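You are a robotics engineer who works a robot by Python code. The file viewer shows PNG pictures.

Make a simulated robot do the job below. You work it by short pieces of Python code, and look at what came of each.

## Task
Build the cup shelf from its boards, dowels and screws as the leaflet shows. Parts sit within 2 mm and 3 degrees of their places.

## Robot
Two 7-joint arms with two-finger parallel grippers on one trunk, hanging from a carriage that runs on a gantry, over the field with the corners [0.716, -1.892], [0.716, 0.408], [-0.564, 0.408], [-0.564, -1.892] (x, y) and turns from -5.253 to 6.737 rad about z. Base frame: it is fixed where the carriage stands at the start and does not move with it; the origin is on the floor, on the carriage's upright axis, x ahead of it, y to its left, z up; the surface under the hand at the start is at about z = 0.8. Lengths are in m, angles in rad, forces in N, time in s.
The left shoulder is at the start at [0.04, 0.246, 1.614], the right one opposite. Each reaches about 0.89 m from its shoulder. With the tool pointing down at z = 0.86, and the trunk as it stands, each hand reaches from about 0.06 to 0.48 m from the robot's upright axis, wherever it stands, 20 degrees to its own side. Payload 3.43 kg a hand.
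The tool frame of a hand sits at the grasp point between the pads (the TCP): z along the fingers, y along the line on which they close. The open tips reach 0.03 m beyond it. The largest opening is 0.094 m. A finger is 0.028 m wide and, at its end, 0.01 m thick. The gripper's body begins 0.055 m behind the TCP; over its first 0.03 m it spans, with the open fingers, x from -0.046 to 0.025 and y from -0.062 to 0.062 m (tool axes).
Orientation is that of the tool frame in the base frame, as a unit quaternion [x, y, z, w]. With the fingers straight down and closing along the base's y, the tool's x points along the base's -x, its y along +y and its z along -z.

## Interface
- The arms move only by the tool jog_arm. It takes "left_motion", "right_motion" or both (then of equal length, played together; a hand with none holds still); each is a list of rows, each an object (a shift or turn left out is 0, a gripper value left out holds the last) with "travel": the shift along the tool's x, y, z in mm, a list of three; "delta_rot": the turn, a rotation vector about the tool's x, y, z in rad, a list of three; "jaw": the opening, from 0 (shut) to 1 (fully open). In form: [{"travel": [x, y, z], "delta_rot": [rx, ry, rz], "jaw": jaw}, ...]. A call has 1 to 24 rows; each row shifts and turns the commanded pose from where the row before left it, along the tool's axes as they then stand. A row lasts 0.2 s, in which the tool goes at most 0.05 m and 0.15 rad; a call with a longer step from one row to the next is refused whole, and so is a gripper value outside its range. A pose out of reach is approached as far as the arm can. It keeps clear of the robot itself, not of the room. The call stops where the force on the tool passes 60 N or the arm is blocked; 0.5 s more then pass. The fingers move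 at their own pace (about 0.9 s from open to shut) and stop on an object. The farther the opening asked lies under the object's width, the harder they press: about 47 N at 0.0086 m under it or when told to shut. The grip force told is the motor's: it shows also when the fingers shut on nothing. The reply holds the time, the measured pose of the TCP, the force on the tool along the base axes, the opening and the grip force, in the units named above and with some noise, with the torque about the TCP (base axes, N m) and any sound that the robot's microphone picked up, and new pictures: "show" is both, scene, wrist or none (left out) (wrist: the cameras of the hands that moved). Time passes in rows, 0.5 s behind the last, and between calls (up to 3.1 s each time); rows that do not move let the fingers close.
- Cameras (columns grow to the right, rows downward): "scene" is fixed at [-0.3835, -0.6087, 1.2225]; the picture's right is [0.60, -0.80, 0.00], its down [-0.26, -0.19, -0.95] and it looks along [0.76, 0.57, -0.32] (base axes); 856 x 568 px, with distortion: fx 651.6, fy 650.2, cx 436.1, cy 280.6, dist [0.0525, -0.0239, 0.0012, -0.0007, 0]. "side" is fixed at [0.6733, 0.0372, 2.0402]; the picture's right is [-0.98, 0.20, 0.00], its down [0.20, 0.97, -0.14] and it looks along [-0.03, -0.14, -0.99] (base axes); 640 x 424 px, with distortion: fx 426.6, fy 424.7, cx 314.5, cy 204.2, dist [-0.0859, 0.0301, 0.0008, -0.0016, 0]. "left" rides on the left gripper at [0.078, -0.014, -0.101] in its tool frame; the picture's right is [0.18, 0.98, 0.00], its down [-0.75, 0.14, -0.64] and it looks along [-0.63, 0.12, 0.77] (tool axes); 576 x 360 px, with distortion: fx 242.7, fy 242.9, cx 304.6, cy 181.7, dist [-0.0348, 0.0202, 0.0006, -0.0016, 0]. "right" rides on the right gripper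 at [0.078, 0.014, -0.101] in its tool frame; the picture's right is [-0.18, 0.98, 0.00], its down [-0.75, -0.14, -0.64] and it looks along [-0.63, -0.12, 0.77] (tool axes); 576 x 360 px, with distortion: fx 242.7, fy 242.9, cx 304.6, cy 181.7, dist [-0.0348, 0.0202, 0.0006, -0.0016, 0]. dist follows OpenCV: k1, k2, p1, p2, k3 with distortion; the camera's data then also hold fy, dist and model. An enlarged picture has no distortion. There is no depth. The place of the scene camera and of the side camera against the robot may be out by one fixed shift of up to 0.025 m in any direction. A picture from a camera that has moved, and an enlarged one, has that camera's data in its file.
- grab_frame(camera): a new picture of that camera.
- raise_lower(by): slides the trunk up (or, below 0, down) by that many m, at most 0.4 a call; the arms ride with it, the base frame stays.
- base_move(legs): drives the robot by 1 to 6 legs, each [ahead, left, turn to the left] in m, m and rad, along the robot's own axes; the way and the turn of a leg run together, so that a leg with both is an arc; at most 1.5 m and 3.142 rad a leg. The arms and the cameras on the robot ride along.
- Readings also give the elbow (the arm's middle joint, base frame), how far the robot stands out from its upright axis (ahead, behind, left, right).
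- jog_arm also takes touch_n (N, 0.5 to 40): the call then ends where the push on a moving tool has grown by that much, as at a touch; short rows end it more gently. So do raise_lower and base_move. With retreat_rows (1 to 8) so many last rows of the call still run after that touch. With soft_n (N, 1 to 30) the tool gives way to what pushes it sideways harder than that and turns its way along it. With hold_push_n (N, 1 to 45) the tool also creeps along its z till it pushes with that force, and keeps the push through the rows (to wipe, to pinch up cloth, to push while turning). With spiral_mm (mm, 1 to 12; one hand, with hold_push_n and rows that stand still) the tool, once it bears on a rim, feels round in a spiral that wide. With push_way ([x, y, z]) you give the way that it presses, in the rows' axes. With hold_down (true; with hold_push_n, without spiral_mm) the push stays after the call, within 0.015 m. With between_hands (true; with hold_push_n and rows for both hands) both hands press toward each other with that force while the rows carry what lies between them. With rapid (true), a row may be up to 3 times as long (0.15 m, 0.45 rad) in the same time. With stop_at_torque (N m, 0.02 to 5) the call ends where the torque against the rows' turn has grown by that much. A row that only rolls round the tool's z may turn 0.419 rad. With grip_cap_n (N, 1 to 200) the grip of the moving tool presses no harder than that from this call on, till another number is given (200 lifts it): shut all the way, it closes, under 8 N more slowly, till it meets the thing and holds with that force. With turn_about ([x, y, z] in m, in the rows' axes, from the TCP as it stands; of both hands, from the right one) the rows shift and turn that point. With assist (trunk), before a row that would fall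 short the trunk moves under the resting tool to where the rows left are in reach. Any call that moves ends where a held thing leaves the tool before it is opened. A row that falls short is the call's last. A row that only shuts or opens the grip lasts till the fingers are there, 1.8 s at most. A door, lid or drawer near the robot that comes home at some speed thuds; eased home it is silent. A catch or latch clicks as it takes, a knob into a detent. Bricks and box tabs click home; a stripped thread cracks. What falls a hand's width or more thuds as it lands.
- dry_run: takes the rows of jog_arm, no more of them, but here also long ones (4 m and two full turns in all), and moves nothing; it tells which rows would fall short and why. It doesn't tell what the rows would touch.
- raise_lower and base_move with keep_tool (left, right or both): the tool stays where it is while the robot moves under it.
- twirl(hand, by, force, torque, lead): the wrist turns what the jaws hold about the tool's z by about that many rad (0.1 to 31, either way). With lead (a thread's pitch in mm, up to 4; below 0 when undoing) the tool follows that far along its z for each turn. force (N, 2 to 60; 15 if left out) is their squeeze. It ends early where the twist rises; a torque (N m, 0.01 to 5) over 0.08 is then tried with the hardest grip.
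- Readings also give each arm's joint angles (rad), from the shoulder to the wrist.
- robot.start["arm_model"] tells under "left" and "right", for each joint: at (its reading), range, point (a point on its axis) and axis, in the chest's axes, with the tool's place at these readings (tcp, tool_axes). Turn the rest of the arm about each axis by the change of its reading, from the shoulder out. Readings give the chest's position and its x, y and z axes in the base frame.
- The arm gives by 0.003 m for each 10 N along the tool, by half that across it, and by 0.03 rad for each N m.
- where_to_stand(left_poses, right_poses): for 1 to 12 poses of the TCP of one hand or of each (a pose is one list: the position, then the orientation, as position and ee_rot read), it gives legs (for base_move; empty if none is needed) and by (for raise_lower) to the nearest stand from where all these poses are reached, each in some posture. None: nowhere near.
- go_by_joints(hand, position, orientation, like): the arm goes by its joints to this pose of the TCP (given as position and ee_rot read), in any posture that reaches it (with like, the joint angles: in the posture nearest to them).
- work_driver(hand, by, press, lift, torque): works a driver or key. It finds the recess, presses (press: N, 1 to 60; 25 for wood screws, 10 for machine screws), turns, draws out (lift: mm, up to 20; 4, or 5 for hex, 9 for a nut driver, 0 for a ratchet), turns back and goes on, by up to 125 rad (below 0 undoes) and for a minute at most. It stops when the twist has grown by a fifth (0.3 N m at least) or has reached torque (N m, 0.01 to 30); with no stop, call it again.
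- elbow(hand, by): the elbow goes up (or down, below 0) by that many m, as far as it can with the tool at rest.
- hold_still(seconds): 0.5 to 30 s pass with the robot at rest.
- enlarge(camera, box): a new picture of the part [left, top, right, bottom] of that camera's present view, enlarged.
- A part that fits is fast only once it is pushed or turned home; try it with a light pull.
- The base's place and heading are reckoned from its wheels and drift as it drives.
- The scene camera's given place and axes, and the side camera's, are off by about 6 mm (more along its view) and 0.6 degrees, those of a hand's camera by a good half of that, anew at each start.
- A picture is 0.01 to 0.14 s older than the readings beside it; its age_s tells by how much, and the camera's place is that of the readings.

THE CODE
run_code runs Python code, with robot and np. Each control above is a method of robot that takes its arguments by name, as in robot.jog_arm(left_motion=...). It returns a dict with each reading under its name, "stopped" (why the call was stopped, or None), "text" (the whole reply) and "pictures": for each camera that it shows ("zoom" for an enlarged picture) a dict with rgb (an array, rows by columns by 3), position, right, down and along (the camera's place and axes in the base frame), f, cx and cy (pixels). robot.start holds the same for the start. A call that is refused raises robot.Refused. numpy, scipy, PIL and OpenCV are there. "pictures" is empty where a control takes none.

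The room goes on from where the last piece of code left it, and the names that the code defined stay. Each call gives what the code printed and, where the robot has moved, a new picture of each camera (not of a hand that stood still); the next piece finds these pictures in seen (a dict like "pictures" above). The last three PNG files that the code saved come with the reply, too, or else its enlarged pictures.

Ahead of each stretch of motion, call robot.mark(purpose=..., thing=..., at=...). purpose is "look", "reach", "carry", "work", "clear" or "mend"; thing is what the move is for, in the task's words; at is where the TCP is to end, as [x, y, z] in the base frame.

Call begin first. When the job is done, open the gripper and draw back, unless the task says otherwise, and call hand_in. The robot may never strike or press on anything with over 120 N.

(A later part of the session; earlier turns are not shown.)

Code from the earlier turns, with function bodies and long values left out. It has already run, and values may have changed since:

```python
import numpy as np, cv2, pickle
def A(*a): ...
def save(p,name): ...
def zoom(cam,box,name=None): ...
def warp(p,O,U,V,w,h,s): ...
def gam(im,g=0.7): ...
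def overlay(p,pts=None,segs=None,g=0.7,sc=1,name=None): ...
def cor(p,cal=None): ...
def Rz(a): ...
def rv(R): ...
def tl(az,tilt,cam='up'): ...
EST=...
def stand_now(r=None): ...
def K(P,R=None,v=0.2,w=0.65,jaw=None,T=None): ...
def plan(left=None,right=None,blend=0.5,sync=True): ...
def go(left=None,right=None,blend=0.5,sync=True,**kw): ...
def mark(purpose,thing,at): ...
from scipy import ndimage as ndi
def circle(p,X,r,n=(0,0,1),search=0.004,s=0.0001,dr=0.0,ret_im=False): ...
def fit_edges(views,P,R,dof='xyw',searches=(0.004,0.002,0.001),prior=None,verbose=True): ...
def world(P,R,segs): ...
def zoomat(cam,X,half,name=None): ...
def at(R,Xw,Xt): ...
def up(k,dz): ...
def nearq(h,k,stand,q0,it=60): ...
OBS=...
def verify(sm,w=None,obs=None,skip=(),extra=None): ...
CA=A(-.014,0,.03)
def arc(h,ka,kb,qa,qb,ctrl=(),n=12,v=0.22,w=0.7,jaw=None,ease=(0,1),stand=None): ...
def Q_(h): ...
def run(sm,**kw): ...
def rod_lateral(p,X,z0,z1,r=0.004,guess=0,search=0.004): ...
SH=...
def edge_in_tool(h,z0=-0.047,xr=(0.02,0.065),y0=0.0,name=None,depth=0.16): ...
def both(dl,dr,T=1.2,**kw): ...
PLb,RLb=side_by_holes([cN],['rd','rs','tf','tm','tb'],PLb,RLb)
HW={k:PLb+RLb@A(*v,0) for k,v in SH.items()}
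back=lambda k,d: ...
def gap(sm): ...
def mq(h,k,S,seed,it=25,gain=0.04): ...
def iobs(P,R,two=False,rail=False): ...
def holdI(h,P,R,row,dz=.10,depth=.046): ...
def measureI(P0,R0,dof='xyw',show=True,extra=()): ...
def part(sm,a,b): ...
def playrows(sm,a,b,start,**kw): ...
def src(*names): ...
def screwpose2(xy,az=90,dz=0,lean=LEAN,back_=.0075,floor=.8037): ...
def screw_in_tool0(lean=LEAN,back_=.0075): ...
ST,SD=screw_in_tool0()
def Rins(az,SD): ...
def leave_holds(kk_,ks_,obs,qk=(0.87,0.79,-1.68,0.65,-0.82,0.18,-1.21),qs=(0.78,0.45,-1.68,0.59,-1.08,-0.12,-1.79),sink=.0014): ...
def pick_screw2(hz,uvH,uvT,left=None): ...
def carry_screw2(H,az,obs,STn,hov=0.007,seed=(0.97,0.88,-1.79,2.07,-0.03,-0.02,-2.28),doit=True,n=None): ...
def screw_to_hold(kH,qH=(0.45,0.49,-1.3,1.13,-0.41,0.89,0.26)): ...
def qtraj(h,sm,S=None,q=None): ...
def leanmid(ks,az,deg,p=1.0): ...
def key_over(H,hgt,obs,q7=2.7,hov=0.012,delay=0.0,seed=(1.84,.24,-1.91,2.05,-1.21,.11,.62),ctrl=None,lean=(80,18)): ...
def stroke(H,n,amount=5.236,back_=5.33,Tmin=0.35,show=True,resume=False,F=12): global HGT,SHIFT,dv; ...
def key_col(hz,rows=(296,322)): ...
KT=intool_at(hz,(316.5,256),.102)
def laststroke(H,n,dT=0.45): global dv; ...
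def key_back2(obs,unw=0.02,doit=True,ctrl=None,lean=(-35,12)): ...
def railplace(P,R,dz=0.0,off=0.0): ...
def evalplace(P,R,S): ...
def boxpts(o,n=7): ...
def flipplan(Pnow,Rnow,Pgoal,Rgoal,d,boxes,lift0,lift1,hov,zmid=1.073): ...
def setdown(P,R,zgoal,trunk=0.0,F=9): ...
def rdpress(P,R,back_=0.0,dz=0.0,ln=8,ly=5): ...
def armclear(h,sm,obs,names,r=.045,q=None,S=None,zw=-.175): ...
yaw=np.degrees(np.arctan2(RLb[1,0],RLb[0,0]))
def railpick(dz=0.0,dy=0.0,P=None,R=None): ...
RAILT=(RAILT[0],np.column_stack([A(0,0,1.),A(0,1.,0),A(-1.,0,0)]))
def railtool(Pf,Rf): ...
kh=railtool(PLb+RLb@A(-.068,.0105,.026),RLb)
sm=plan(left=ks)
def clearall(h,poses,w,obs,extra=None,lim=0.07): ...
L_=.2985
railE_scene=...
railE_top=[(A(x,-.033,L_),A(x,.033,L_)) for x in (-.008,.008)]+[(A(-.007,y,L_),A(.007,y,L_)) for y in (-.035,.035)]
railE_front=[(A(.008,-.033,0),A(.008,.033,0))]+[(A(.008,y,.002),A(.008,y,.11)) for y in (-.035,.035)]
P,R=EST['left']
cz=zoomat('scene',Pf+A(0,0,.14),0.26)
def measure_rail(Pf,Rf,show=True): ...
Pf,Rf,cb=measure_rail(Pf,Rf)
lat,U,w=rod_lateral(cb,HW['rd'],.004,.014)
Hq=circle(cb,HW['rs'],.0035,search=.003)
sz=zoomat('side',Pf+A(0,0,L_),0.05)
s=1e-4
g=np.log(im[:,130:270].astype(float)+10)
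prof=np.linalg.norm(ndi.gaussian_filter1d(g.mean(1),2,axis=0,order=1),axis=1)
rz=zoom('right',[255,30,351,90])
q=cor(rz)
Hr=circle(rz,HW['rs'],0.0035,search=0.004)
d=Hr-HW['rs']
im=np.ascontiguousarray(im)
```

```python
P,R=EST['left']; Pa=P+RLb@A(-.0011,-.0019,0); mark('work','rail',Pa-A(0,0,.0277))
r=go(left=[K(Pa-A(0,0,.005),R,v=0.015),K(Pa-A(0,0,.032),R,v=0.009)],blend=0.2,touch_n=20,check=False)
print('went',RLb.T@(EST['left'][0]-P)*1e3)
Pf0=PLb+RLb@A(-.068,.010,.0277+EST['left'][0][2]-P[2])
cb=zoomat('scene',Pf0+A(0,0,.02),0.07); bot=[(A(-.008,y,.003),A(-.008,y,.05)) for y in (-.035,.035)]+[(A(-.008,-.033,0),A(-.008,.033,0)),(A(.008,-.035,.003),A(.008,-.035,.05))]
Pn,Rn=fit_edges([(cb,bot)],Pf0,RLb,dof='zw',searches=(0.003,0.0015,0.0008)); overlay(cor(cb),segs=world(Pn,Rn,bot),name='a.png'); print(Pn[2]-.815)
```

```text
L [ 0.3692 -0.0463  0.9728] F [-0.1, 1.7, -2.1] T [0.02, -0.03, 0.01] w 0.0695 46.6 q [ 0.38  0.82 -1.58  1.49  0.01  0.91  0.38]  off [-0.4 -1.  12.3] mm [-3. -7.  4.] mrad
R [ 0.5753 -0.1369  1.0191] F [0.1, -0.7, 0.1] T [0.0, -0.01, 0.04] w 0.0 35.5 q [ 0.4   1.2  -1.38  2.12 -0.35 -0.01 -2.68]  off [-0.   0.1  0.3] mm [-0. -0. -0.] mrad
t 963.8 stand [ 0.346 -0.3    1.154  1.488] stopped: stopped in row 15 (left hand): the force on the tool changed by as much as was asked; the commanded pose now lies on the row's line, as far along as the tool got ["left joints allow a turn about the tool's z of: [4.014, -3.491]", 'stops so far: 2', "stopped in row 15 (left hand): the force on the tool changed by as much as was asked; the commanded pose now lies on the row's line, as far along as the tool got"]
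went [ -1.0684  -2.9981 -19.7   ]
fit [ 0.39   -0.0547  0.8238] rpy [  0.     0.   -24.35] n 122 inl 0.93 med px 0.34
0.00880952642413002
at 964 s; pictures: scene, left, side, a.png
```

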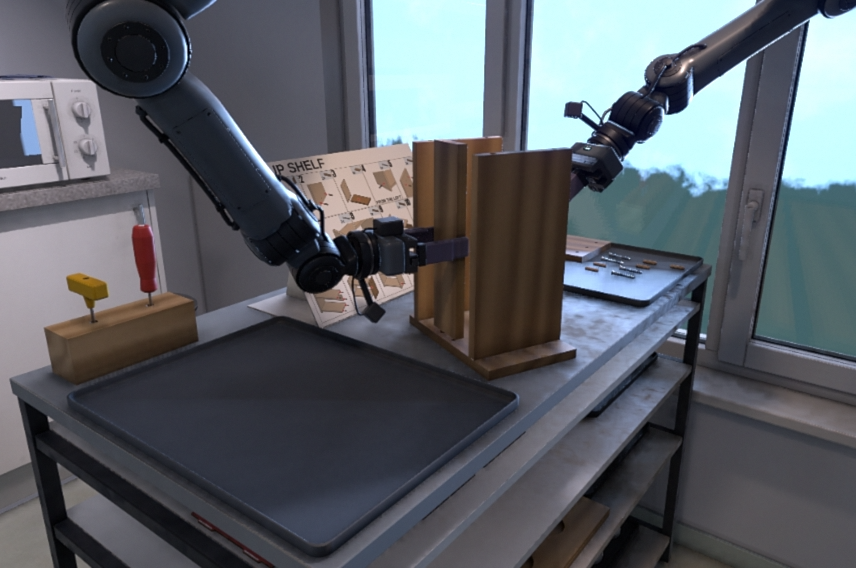

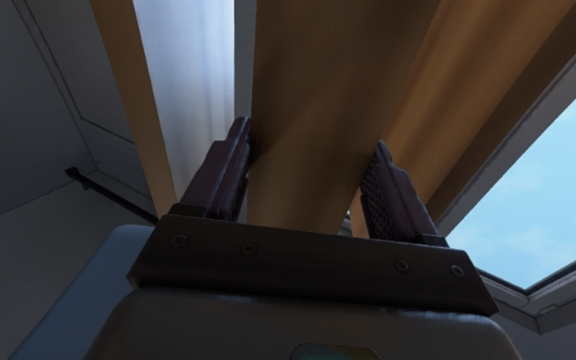

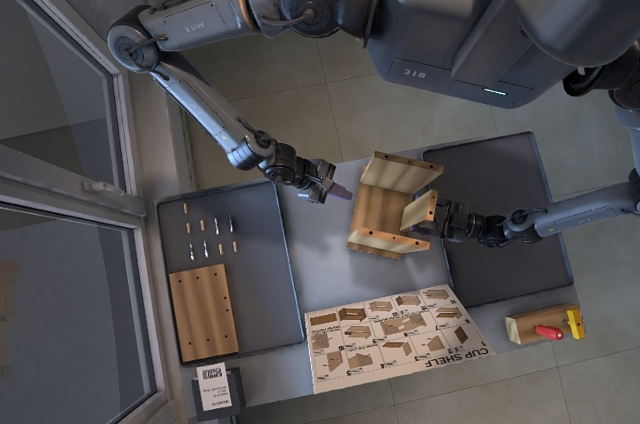

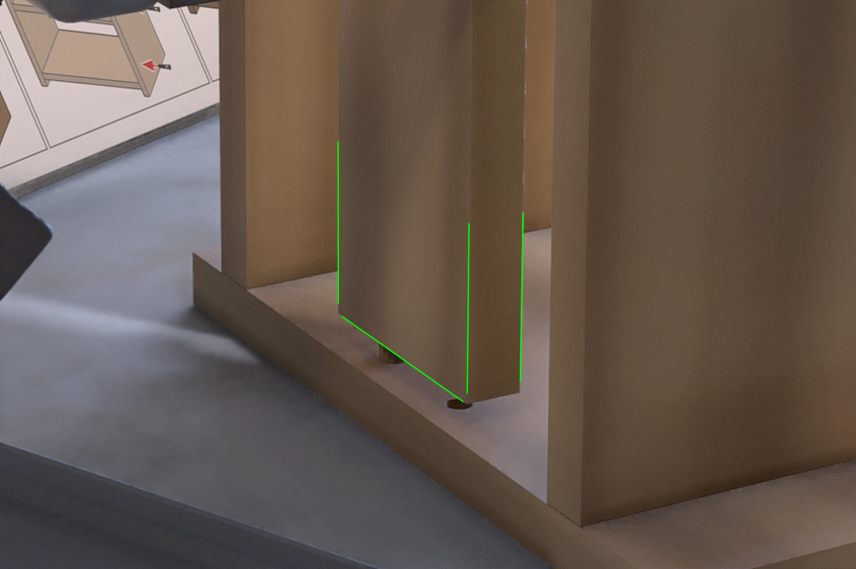

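```python
Rp=tl(yaw+180,42,'up'); top=PLb+RLb@A(-.068,.024,.0088+L_); kp=at(Rp,top+A(0,0,.006),CA)
obs={**OBS,**iobs(PLb,RLb,two=True)}; obs['railI']=(PLb+RLb@A(-.068,.01,.158),RLb,A(.008,.035,.1493))
k0=EST['right']; qp=nearq('right',kp,stand_now(),Q_('right'))[0]
ks=arc('right',k0,up(kp,.012),Q_('right'),qp,ctrl=[k0[0]+A(0,0,.12),kp[0]+RLb@A(.06,-.005,.035)],w=0.6)+[K(kp,v=0.04)]
sm=plan(right=ks); verify(sm,obs=obs,w={'right':.002}); print(gap(sm),clearall('right',sm['right'][0],.002,obs),armclear('right',sm,obs,('shelfB','shelfT')))
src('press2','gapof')
```

```text
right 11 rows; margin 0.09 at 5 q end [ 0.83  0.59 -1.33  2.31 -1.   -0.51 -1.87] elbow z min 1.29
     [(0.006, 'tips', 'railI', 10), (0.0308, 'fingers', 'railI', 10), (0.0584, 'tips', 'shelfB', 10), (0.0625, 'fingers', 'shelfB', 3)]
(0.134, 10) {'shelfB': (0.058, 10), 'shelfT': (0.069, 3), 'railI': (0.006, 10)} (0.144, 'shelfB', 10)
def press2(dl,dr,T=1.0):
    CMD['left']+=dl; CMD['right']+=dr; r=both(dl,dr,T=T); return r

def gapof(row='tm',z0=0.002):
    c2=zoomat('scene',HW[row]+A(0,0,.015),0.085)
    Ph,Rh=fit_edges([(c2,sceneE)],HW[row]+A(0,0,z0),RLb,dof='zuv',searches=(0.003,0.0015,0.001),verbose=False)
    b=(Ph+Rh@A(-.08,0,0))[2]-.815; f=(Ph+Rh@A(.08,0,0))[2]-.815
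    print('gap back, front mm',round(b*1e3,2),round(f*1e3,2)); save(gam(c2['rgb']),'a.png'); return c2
at 964 s; pictures: none, as the robot has not moved
```

```python
ks=arc('right',k0,up(kp,.012),Q_('right'),qp,ctrl=[k0[0]+RLb@A(-.05,0,.10),kp[0]+RLb@A(.05,-.005,.035)],w=0.6)+[K(kp,v=0.04)]
sm=plan(right=ks); verify(sm,obs=obs,w={'right':.002}); c=clearall('right',sm['right'][0],.002,obs); print(c); assert min(c['shelfB'][0],c['shelfT'][0])>.03
mark('reach','rail',kp[0]); r=run(sm)
cz=zoomat('scene',top,0.05); save(gam(cz['rgb']),'a.png'); sz=zoomat('side',top,0.05); save(gam(sz['rgb']),'b.png')
```

```text
right 10 rows; margin 0.12 at 5 q end [ 0.83  0.59 -1.33  2.31 -1.   -0.51 -1.87] elbow z min 1.29
     [(0.006, 'tips', 'railI', 9), (0.0308, 'fingers', 'railI', 9), (0.0483, 'body', 'shelfB', 3), (0.0523, 'body', 'shelfT', 2)]
{'shelfB': (0.048, 3), 'shelfT': (0.052, 2), 'railI': (0.006, 9)}
L [ 0.3693 -0.0464  0.9728] F [0.1, 1.1, -3.1] T [-0.33, -0.22, -0.02] w 0.0695 46.6 q [ 0.38  0.82 -1.58  1.49  0.    0.9   0.38]  off [ 0.2 -0.2  0.1] mm [ 5.  5. -1.] mrad
R [ 0.4074 -0.0467  1.1613] F [0.4, 0.0, -0.8] T [-0.01, -0.02, 0.02] w 0.0 35.5 q [ 0.84  0.6  -1.34  2.31 -0.99 -0.51 -1.87]  off [ 2.8 -0.8  1.3] mm [-2. -1.  1.] mrad
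t 966.2 stand [ 0.348 -0.3    1.154  1.49 ] stopped: None ["right joints allow a turn about the tool's z of: [4.887, -1.222]", 'stops so far: 2']
at 966 s; pictures: scene, right, left, side, a.png, b.png
```

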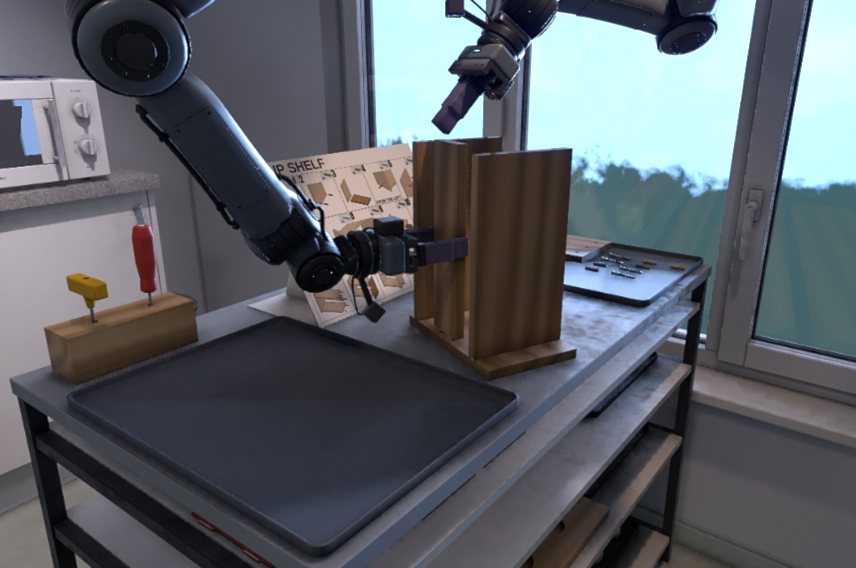

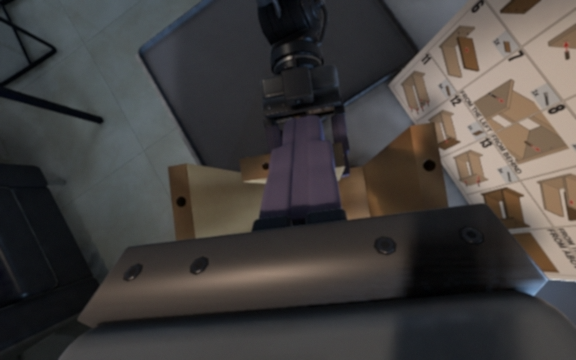

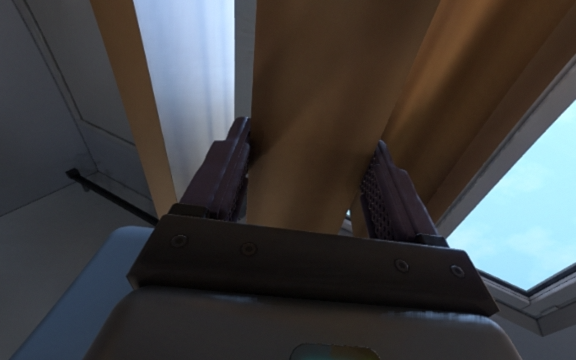

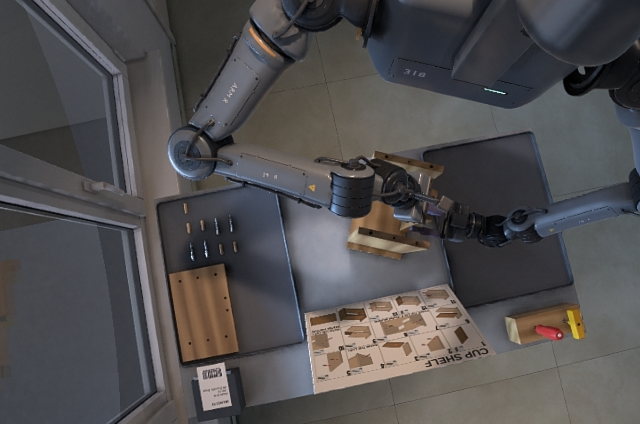

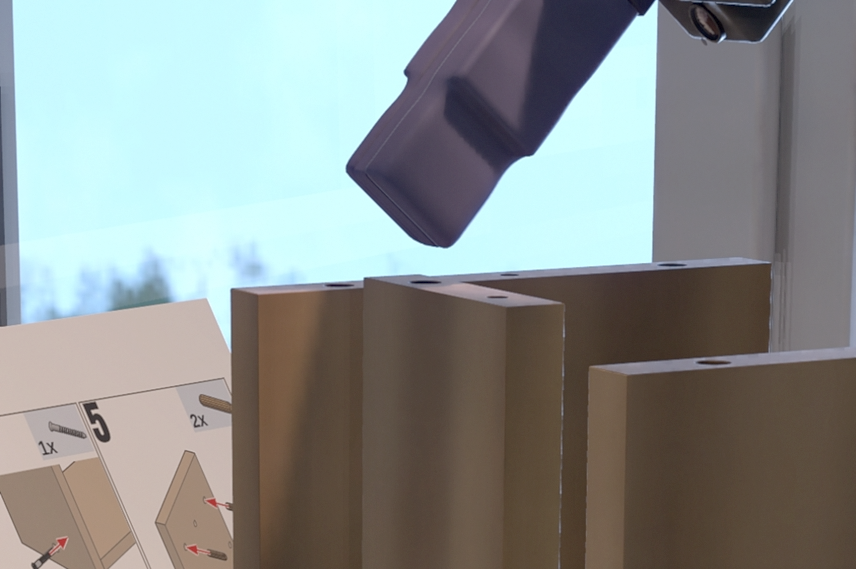

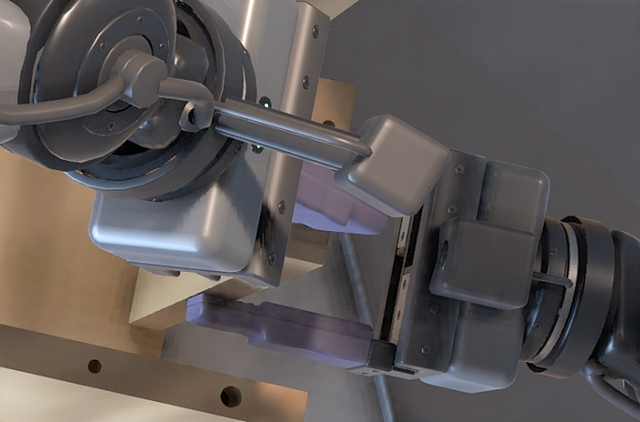

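```python
Pl,Rl=EST['left']; Pr,Rr=EST['right']; Pr=Pr+RLb@A(-.003,.001,0); mark('work','rail',Pl-A(0,0,.0088))
r=go(left=[K(Pl,Rl,T=0.8),K(Pl-A(0,0,.0105),Rl,T=1.6)],right=[K(Pr-A(0,0,.013),Rr,T=0.8),K(Pr-A(0,0,.0265),Rr,T=1.6)],blend=0.1,sync=False,check=False)
print('left went',(np.array(r['left_position'])-Pl)*1e3)
cb=zoomat('scene',Pf0+A(0,0,.01),0.06)
Pn,Rn=fit_edges([(cb,bot)],PLb+RLb@A(-.068,.01,.001),RLb,dof='zw',searches=(0.002,0.0015,0.0008)); save(gam(cb['rgb']),'a.png'); print(Pn[2]-.815)
cz=zoomat('scene',top,0.05); save(gam(cz['rgb']),'b.png')
```

```text
L [ 0.3682 -0.0447  0.9644] F [-4.2, 0.0, 10.7] T [-0.52, -0.2, -0.03] w 0.0695 47.3 q [ 0.37  0.8  -1.58  1.45  0.    0.93  0.38]  off [-1.1  1.7  2. ] mm [-2. -4.  5.] mrad
R [ 0.4022 -0.0462  1.145 ] F [4.8, -3.7, 26.1] T [-0.04, 0.14, 0.06] w 0.0 35.8 q [ 0.79  0.61 -1.35  2.28 -0.92 -0.52 -1.97]  off [-2.9 -1.6 10.2] mm [10. 17.  4.] mrad
t 969.1 stand [ 0.348 -0.3    1.154  1.49 ] stopped: None ["left joints allow a turn about the tool's z of: [4.014, -3.491]", "right joints allow a turn about the tool's z of: [5.061, -1.047]", 'stops so far: 2']
left went [-1.1   1.7  -8.45]
fit [ 0.39   -0.0547  0.8162] rpy [  0.     0.   -24.54] n 122 inl 0.61 med px 0.63
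0.001180811490113065
at 969 s; pictures: scene, right, left, side, a.png, b.png
```

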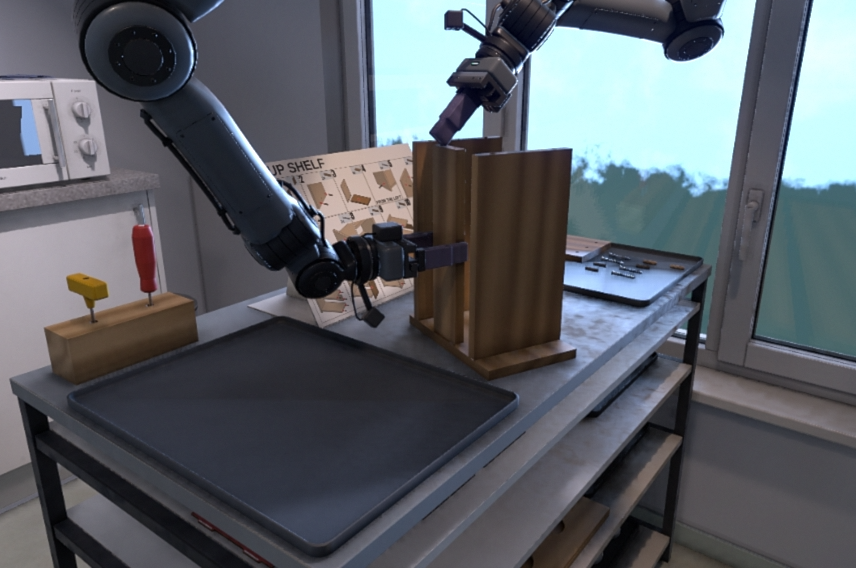

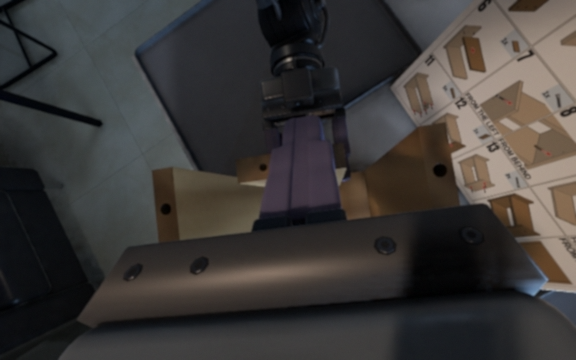

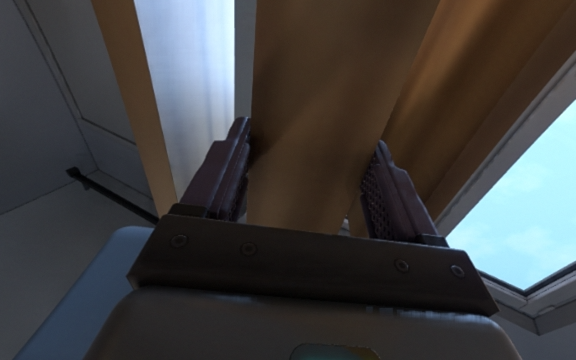

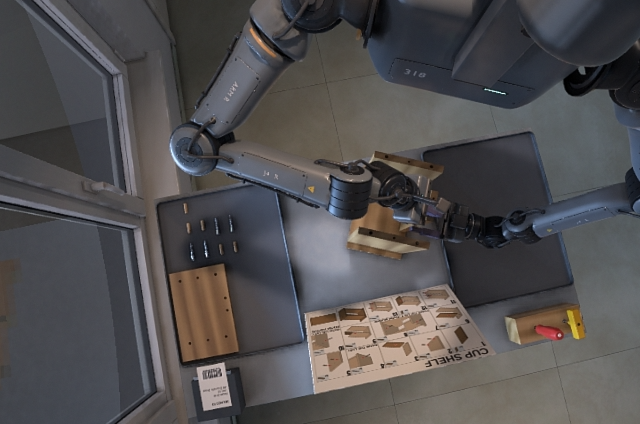

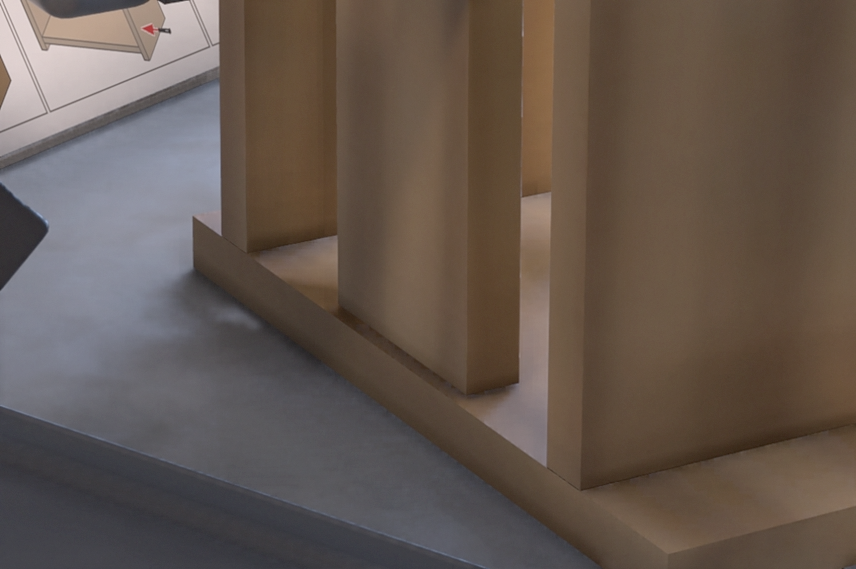

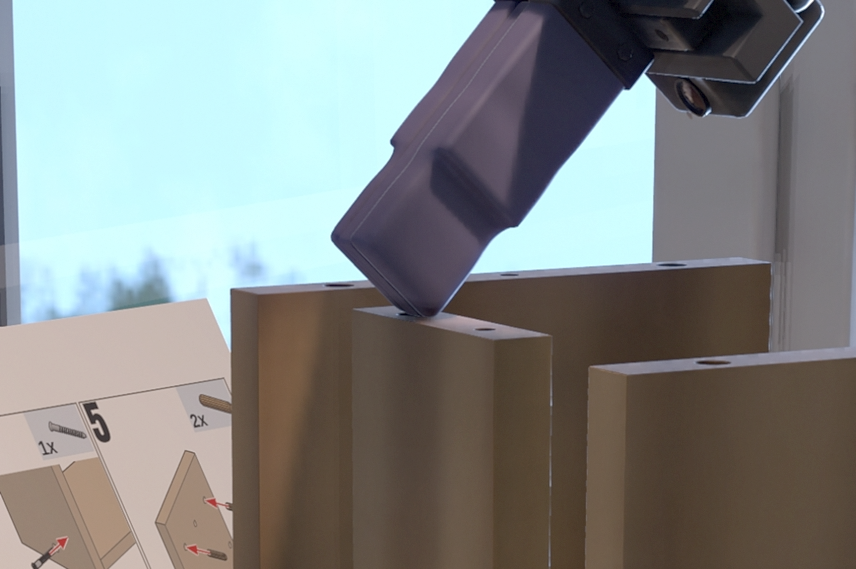

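```python
CMDl=Pl-A(0,0,.0105); CMDr=Pr-A(0,0,.0265)
dl=A(0,0,-.0025); dr=RLb@A(.002,-.0015,-.005); CMDl=CMDl+dl; CMDr=CMDr+dr
r=both(dl,dr,T=1.0)
cb=zoomat('scene',Pf0+A(0,0,.01),0.06)
Pn,Rn=fit_edges([(cb,bot)],PLb+RLb@A(-.068,.01,.0003),RLb,dof='zw',searches=(0.002,0.0015,0.0008)); save(gam(cb['rgb']),'a.png'); print(Pn[2]-.815)
```

```text
L [ 0.3699 -0.0446  0.9639] F [-5.2, -1.1, 11.3] T [-0.39, -0.1, 0.07] w 0.0695 46.9 q [ 0.37  0.8  -1.58  1.45  0.    0.93  0.37]  off [1.7 0.1 2. ] mm [ 0.  1. -6.] mrad
R [ 0.4025 -0.045   1.1446] F [2.1, -0.6, 37.9] T [0.1, 0.28, 0.05] w 0.0 35.1 q [ 0.78  0.62 -1.35  2.28 -0.9  -0.52 -2.  ]  off [-0.9  3.4  4.6] mm [ 7.  8. -2.] mrad
t 970.4 stand [ 0.347 -0.3    1.154  1.49 ] stopped: None ["left joints allow a turn about the tool's z of: [4.014, -3.491]", "right joints allow a turn about the tool's z of: [5.061, -1.047]", 'stops so far: 2']
fit [ 0.39   -0.0547  0.8154] rpy [  0.     0.   -24.45] n 122 inl 0.61 med px 0.44
0.00041603297460457433
at 970 s; pictures: scene, left, side, a.png
```

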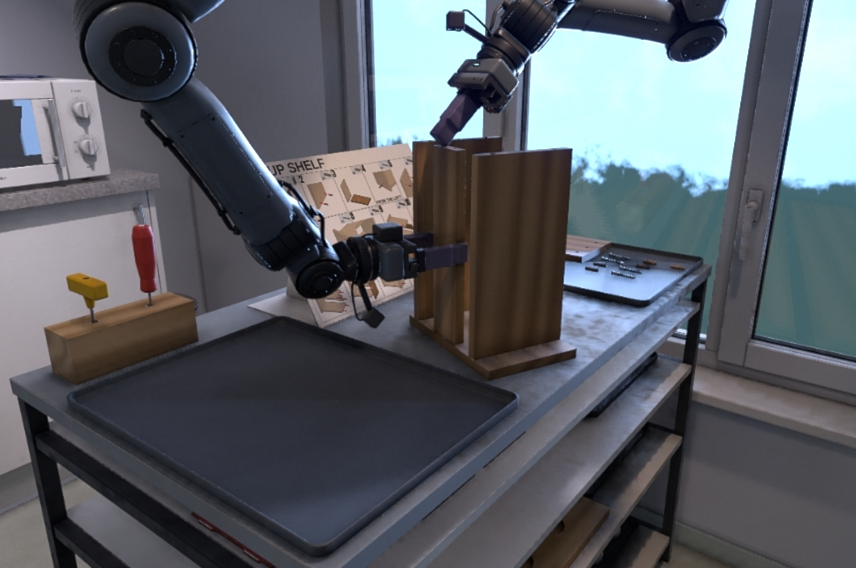

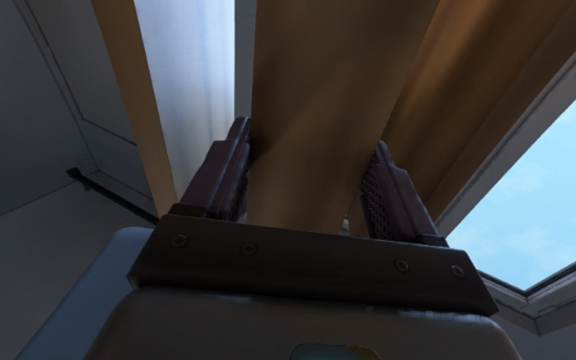

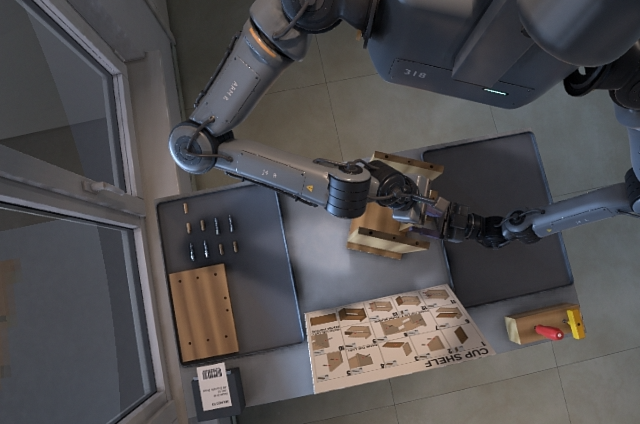

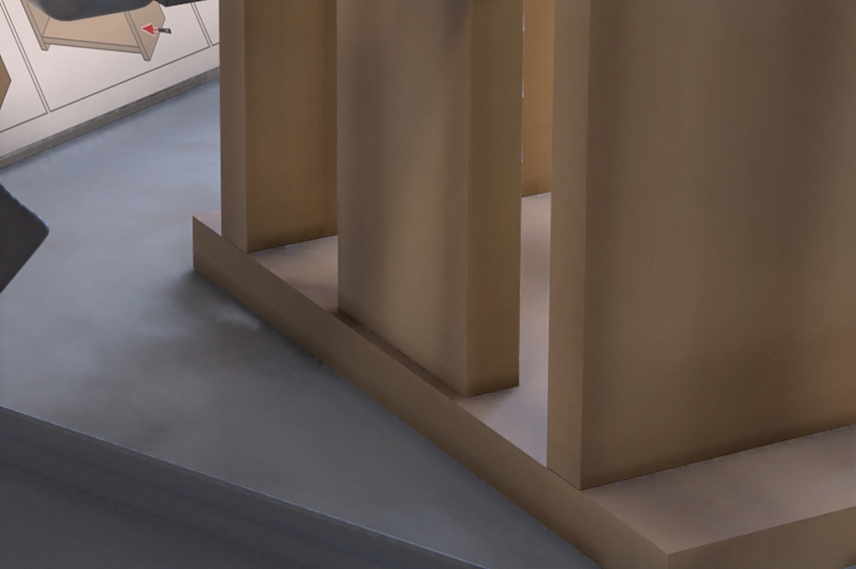

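```python
def tops_z():
    cz=zoomat('scene',PLb+RLb@A(-.05,.01,L_),0.07); out={}
    for nm,o,segs in (('rail',A(-.068,.01,L_),[(A(-.008,-.033,0),A(-.008,.005,0)),(A(-.007,-.035,0),A(.007,-.035,0))]),('T',A(0,-.0785,L_),[(A(-.078,-.008,0),A(-.03,-.008,0))]),('B',A(0,.0995,L_),[(A(-.078,-.008,0),A(-.06,-.008,0)),(A(.0,-.008,0),A(.07,-.008,0))])):
        Pn,Rn=fit_edges([(cz,segs)],PLb+RLb@o,RLb,dof='z',searches=(0.0012,0.0008,0.0005),verbose=False); out[nm]=round((Pn[2]-.815)*1e3,2)
    save(gam(cz['rgb']),'a.png'); return out
print(tops_z())
```

```text
{'rail': np.float64(298.51), 'T': np.float64(298.63), 'B': np.float64(298.51)}
at 970 s; pictures: a.png
```

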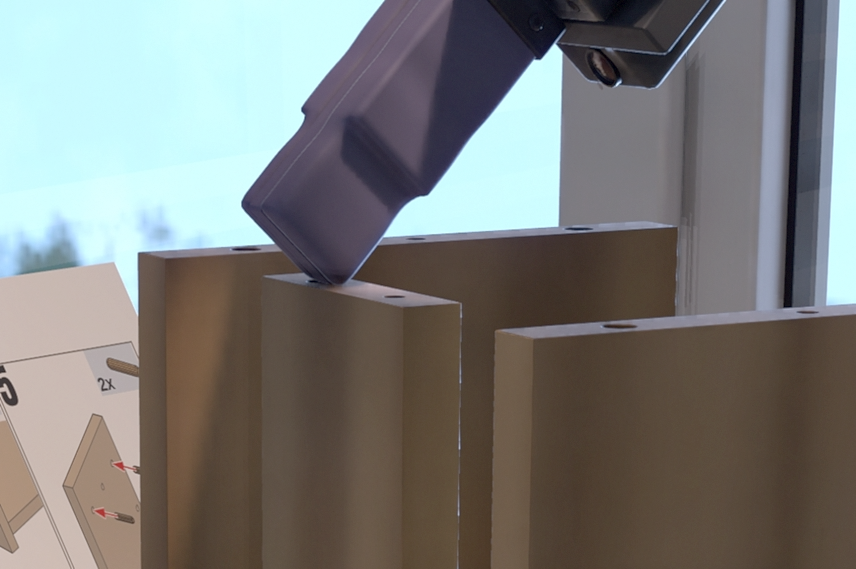

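```python
S=np.array([stand_now()]*3); S[:,3]=(1.49,1.53,1.57)
for Pc in (A(.435,-.031,1.114),A(.455,-.02,1.114),A(.47,-.01,1.114)):
    Rg=Rz(np.radians(-23.5)); Hx=Pc+Rg@A(-.068,.007,0); print('U at',Pc,'rs',Hx)
    for hg in (.035,0):
        k=at(tl(90,0,'up'),Hx+A(0,0,hg),KT); m,Q=mq('left',k,S,[1.8,.26,-1.92,2.04,-1.22,.1,0]); print('  key',np.round(m,2),np.round(Q[1],2))
    k=at(Rins(150,SD),Hx+A(0,0,.008),ST); m,Q=mq('right',k,S,(0.97,0.88,-1.79,2.07,-0.03,-0.02,-2.28)); print('  screw',np.round(m,2),np.round(Q[1],2))
```

```text
U at [ 0.435 -0.031  1.114] rs [0.3754 0.0025 1.114 ]
  key [0.08 0.11 0.16] [ 1.87  0.42 -1.92  2.4  -1.22  0.03  0.78]
  key [0.11 0.16 0.22] [ 1.77  0.41 -1.96  2.36 -1.22 -0.08  0.74]
  screw [0.29 0.39 0.49] [ 0.75  0.74 -1.63  2.13 -0.14 -0.18 -2.4 ]
U at [ 0.455 -0.02   1.114] rs [0.3954 0.0135 1.114 ]
  key [0.16 0.19 0.24] [ 1.87  0.39 -1.92  2.32 -1.22  0.05  0.74]
  key [0.19 0.23 0.25] [ 1.77  0.38 -1.95  2.28 -1.22 -0.05  0.7 ]
  screw [0.31 0.41 0.51] [ 0.78  0.77 -1.62  2.1  -0.16 -0.13 -2.38]
U at [ 0.47  -0.01   1.114] rs [0.4104 0.0235 1.114 ]
  key [0.22 0.25 0.25] [ 1.86  0.37 -1.91  2.26 -1.22  0.07  0.7 ]
  key [0.25 0.25 0.25] [ 1.77  0.36 -1.95  2.22 -1.22 -0.03  0.67]
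  screw [0.34 0.43 0.54] [ 0.8   0.79 -1.61  2.08 -0.18 -0.08 -2.36]
at 970 s; pictures: none, as the robot has not moved
```

```python
EST['right']=(CMDr,Rr); EST['left']=(CMDl,Rl)
kHR=(PLb+RLb@A(.034,-.0785,.10),RLb@holdI('right',np.zeros(3),np.eye(3),0)[1]); kHL=(PLb+RLb@A(-.033,.0995,.10),RLb@holdI('left',np.zeros(3),np.eye(3),0)[1])
obs={**OBS,**iobs(PLb,RLb,two=True,rail=True)}
k1=up(EST['right'],.04); kb=back(kHR,.10); qb=nearq('right',kb,stand_now(),(0.37,0.64,-1.94,1.34,0.45,0.87,-2.65))[0]
kr=[K(k1,v=0.06)]+arc('right',k1,kb,Q_('right'),qb,ctrl=[k1[0]+RLb@A(.17,-.03,.03),kb[0]+RLb@A(.03,.01,.13)],w=0.6,jaw=0.42)
sm=plan(right=kr,left=[K(CMDl+A(0,0,.0035),Rl,T=0.8)],sync=False); verify(sm,obs=obs,w={'right':.04,'left':.07}); print(clearall('right',sm['right'][0][3:],.04,obs),armclear('right',sm,obs,('shelfB','shelfT')))
```

```text
left 17 rows; margin 0.98 at 0 q end [ 0.37  0.8  -1.58  1.45  0.01  0.92  0.37] elbow z min 1.25
     [(-0.0015, 'tips', 'railI', 6), (0.0142, 'fingers', 'railI', 6), (0.0295, 'cam', 'tray1', 0), (0.0313, 'fingers', 'shelfT', 0)]
right 17 rows; margin 0.08 at 15 q end [ 0.21  0.83 -1.6   1.32  0.06  1.08 -2.91] elbow z min 1.24
     [(-0.006, 'tips', 'railI', 0), (0.0064, 'tips', 'shelfT', 10), (0.0168, 'fingers', 'railI', 0), (0.0236, 'fingers', 'shelfT', 9)]
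{'table': (0.059, 13), 'rimS': (0.052, 13), 'rimW': (0.052, 13), 'shelfB': (0.041, 0), 'shelfT': (0.006, 7), 'railI': (0.015, 0)} (0.119, 'shelfB', 0)
at 970 s; pictures: none, as the robot has not moved
```

```python
kr=[K(k1,v=0.06)]+arc('right',k1,kb,Q_('right'),qb,ctrl=[k1[0]+RLb@A(.22,-.02,.04),kb[0]+RLb@A(.06,.02,.15)],w=0.6,jaw=0.42)
sm=plan(right=kr,left=[K(CMDl+A(0,0,.0035),Rl,T=0.8)],sync=False); verify(sm,obs=obs,w={'right':.04,'left':.07}); c=clearall('right',sm['right'][0][3:],.04,obs); print(c); assert c['shelfT'][0]>.02
mark('reach','upper shelf',kHR[0]); r=run(sm)
def top_holes(P,R,names=('bf','bm','bb','tf','tm','tb','rd','rs')):
    sz=zoomat('side',P+A(0,0,L_),0.11); out={}
    for nm in names:
        X=P+R@A(*SH[nm],L_); out[nm]=circle(sz,X,.0025 if nm in('bm','tm','rs') else .004,search=.004)
    for nm in names: print(nm,np.round(R.T@(out[nm]-P)*1e3-A(*SH[nm],L_)*1e3,2)[:2],end='; ')
    overlay(cor(sz),pts=list(out.values()),name='a.png'); return out
TH=top_holes(PLb,RLb)
```

```text
left 17 rows; margin 0.98 at 0 q end [ 0.37  0.8  -1.58  1.45  0.01  0.92  0.37] elbow z min 1.25
     [(-0.0015, 'tips', 'railI', 6), (0.0142, 'fingers', 'railI', 6), (0.0295, 'cam', 'tray1', 0), (0.0313, 'fingers', 'shelfT', 0)]
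right 17 rows; margin 0.08 at 15 q end [ 0.21  0.83 -1.61  1.32  0.06  1.08 -2.91] elbow z min 1.24
     [(-0.006, 'tips', 'railI', 0), (0.0168, 'fingers', 'railI', 0), (0.0268, 'tips', 'shelfT', 16), (0.034, 'fingers', 'shelfB', 0)]
{'table': (0.059, 13), 'rimS': (0.052, 13), 'rimW': (0.052, 13), 'shelfB': (0.041, 0), 'shelfT': (0.027, 13), 'railI': (0.015, 0)}
L [ 0.3692 -0.0465  0.9642] F [-0.3, 1.1, 2.8] T [-0.32, -0.14, -0.05] w 0.0695 47.6 q [ 0.38  0.81 -1.58  1.46  0.    0.92  0.37]  off [-0.1 -0.3  1.7] mm [ 3.  2. -1.] mrad
R [ 0.5336 -0.2188  0.9133] F [1.4, -0.8, 1.0] T [-0.07, -0.01, -0.02] w 0.0389 0.1 q [ 0.21  0.82 -1.61  1.32  0.07  1.08 -2.91]  off [-4.7 -0.8 -1.7] mm [2. 4. 1.] mrad
t 974.3 stand [ 0.348 -0.3    1.154  1.488] stopped: None ["left joints allow a turn about the tool's z of: [4.014, -3.491]", "right joints allow a turn about the tool's z of: [6.283, -1.047]", 'stops so far: 2']
bf [ 5.   -1.38]; bm [-5.29  2.02]; bb [-5.29  2.02]; tf [3.3  1.69]; tm [1.49 0.34]; tb [1.22 0.22]; rd [ 1.46 -0.33]; rs [ 1.5  -0.42];
at 974 s; pictures: scene, right, left, side, a.png
```

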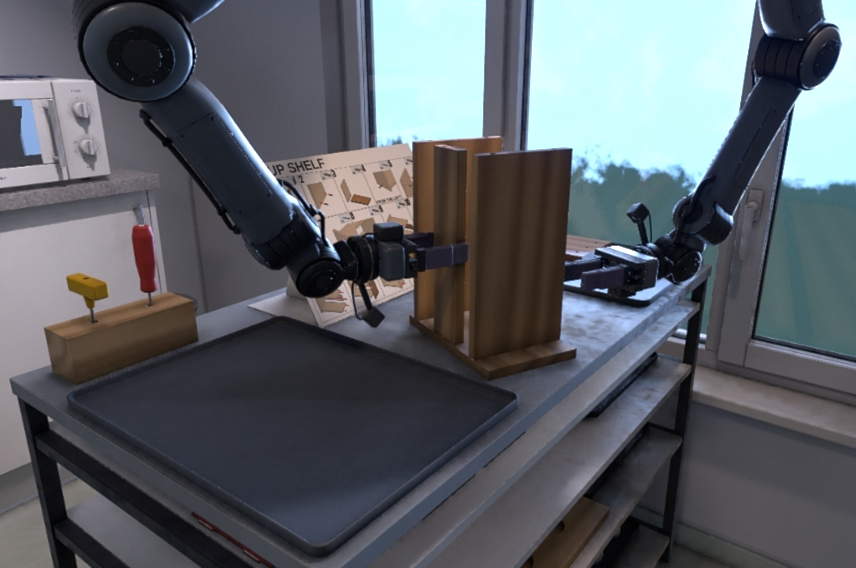

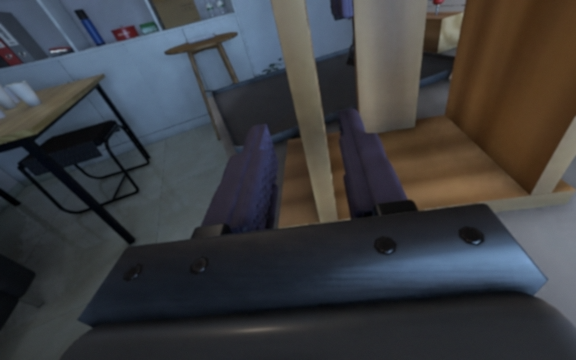

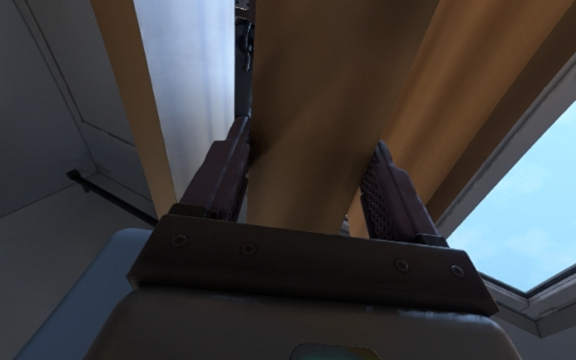

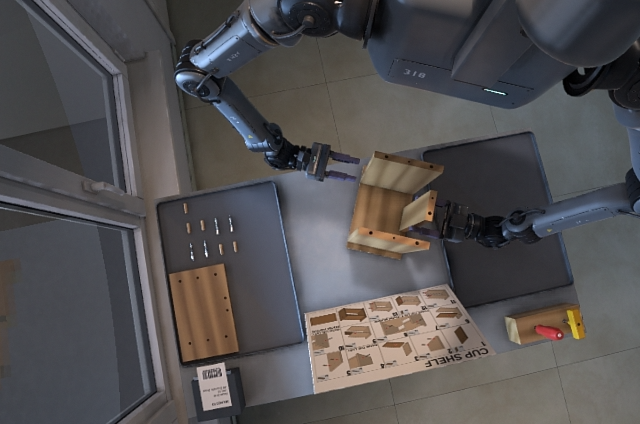

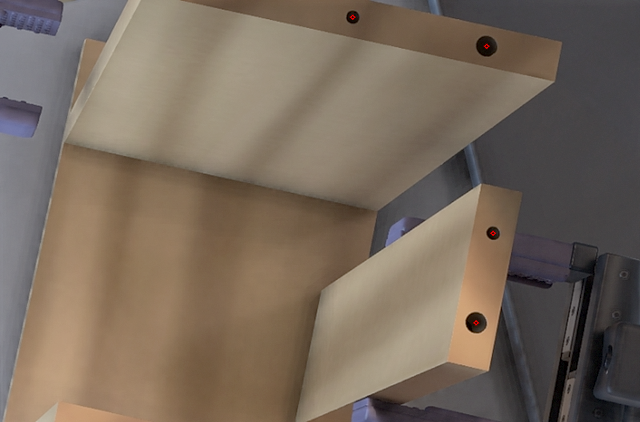

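```python
k0=EST['left']; k1=back(k0,.05); kb=back(kHL,.095); qb=nearq('left',kb,stand_now(),(0.59,0.35,-2.11,0.83,0.92,0.92,-1.95))[0]
kl=[K(None,None,T=0.5,jaw=0.88),K(k1,v=0.12)]+arc('left',k1,kb,Q_('left'),qb,ctrl=[k1[0]+RLb@A(-.05,.0,0),kb[0]+RLb@A(-.03,-.02,.03)],w=0.74,jaw=0.42)+[K(back(kHL,.02),v=0.12),K(kHL,v=0.05)]
kr=[K(None,None,T=3.6),K(back(kHR,.02),v=0.1),K(kHR,v=0.05)]
sm=plan(left=kl,right=kr,sync=False); verify(sm,obs=obs,w={'right':.04,'left':.04}); print(clearall('left',sm['left'][0][5:-7],.083,obs),clearall('left',sm['left'][0][-7:],.04,obs),gap(sm),qb)
M,Q,E=qtraj('left',sm); print(np.round(M,2))
```

```text
left 34 rows; margin 0.35 at 27 q end [ 0.58  0.33 -2.11  0.78  0.96  0.94 -1.9 ] elbow z min 1.2
     [(-0.008, 'tips', 'railI', 2), (0.008, 'body', 'shelfB', 33), (0.0118, 'tips', 'shelfB', 27), (0.012, 'body', 'railI', 33)]
right 34 rows; margin 0.13 at 0 q end [ 0.3   0.66 -1.8   1.35  0.3   0.88 -2.75] elbow z min 1.21
     [(0.009, 'body', 'shelfT', 26), (0.0102, 'tips', 'shelfT', 20), (0.0115, 'fingers', 'shelfT', 22), (0.0414, 'cam', 'shelfT', 26)]
{'table': (0.052, 1), 'tray1': (0.033, 1), 'leaflet': (0.051, 21), 'shelfB': (0.033, 19), 'shelfT': (0.037, 0), 'railI': (0.021, 21)} {'table': (0.053, 3), 'tray1': (0.034, 3), 'leaflet': (0.047, 3), 'sideL': (0.054, 6), 'shelfB': (0.008, 6), 'railI': (0.012, 6)} (0.128, 33) [ 0.5112  0.5817 -1.7682  0.9416  0.4432  1.1876 -2.3255]
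[0.98 0.98 0.98 0.98 0.98 0.97 0.95 0.93 0.9  0.87 0.85 0.82 0.8  0.77 0.75 0.73 0.71 0.69 0.67 0.65 0.63 0.62 0.61 0.55 0.49 0.43 0.38 0.35 0.36 0.37 0.37
 0.38 0.38 0.38]
at 974 s; pictures: none, as the robot has not moved
```

```python
mark('reach','bottom shelf and upper shelf',kHL[0]); r=run(sm)
eL=edge_in_tool('left',name='a.png')[0]; eR=edge_in_tool('right',name='b.png')[0]
```

```text
L [0.4586 0.0151 0.9145] F [-0.6, -0.2, -0.9] T [-0.02, -0.01, 0.01] w 0.0394 0.1 q [ 0.57  0.33 -2.09  0.76  0.95  0.96 -1.9 ]  off [ 0.1  2.4 -0.5] mm [-4.  2.  1.] mrad
R [ 0.4493 -0.176   0.9146] F [0.2, 0.1, 0.7] T [0.01, -0.02, 0.01] w 0.0389 0.0 q [ 0.26  0.67 -1.72  1.35  0.19  0.89 -2.82]  off [ 2.3  1.1 -0.4] mm [2. 4. 1.] mrad
t 982.6 stand [ 0.348 -0.3    1.154  1.488] stopped: None ["left joints allow a turn about the tool's z of: [1.571, -6.283]", "right joints allow a turn about the tool's z of: [6.283, -0.873]", 'stops so far: 2']
left edge in tool mm [  0.       1.9343 -44.6399]
right edge in tool mm [  0.      -1.1903 -43.4475]
at 983 s; pictures: scene, right, left, side, a.png, b.png
```

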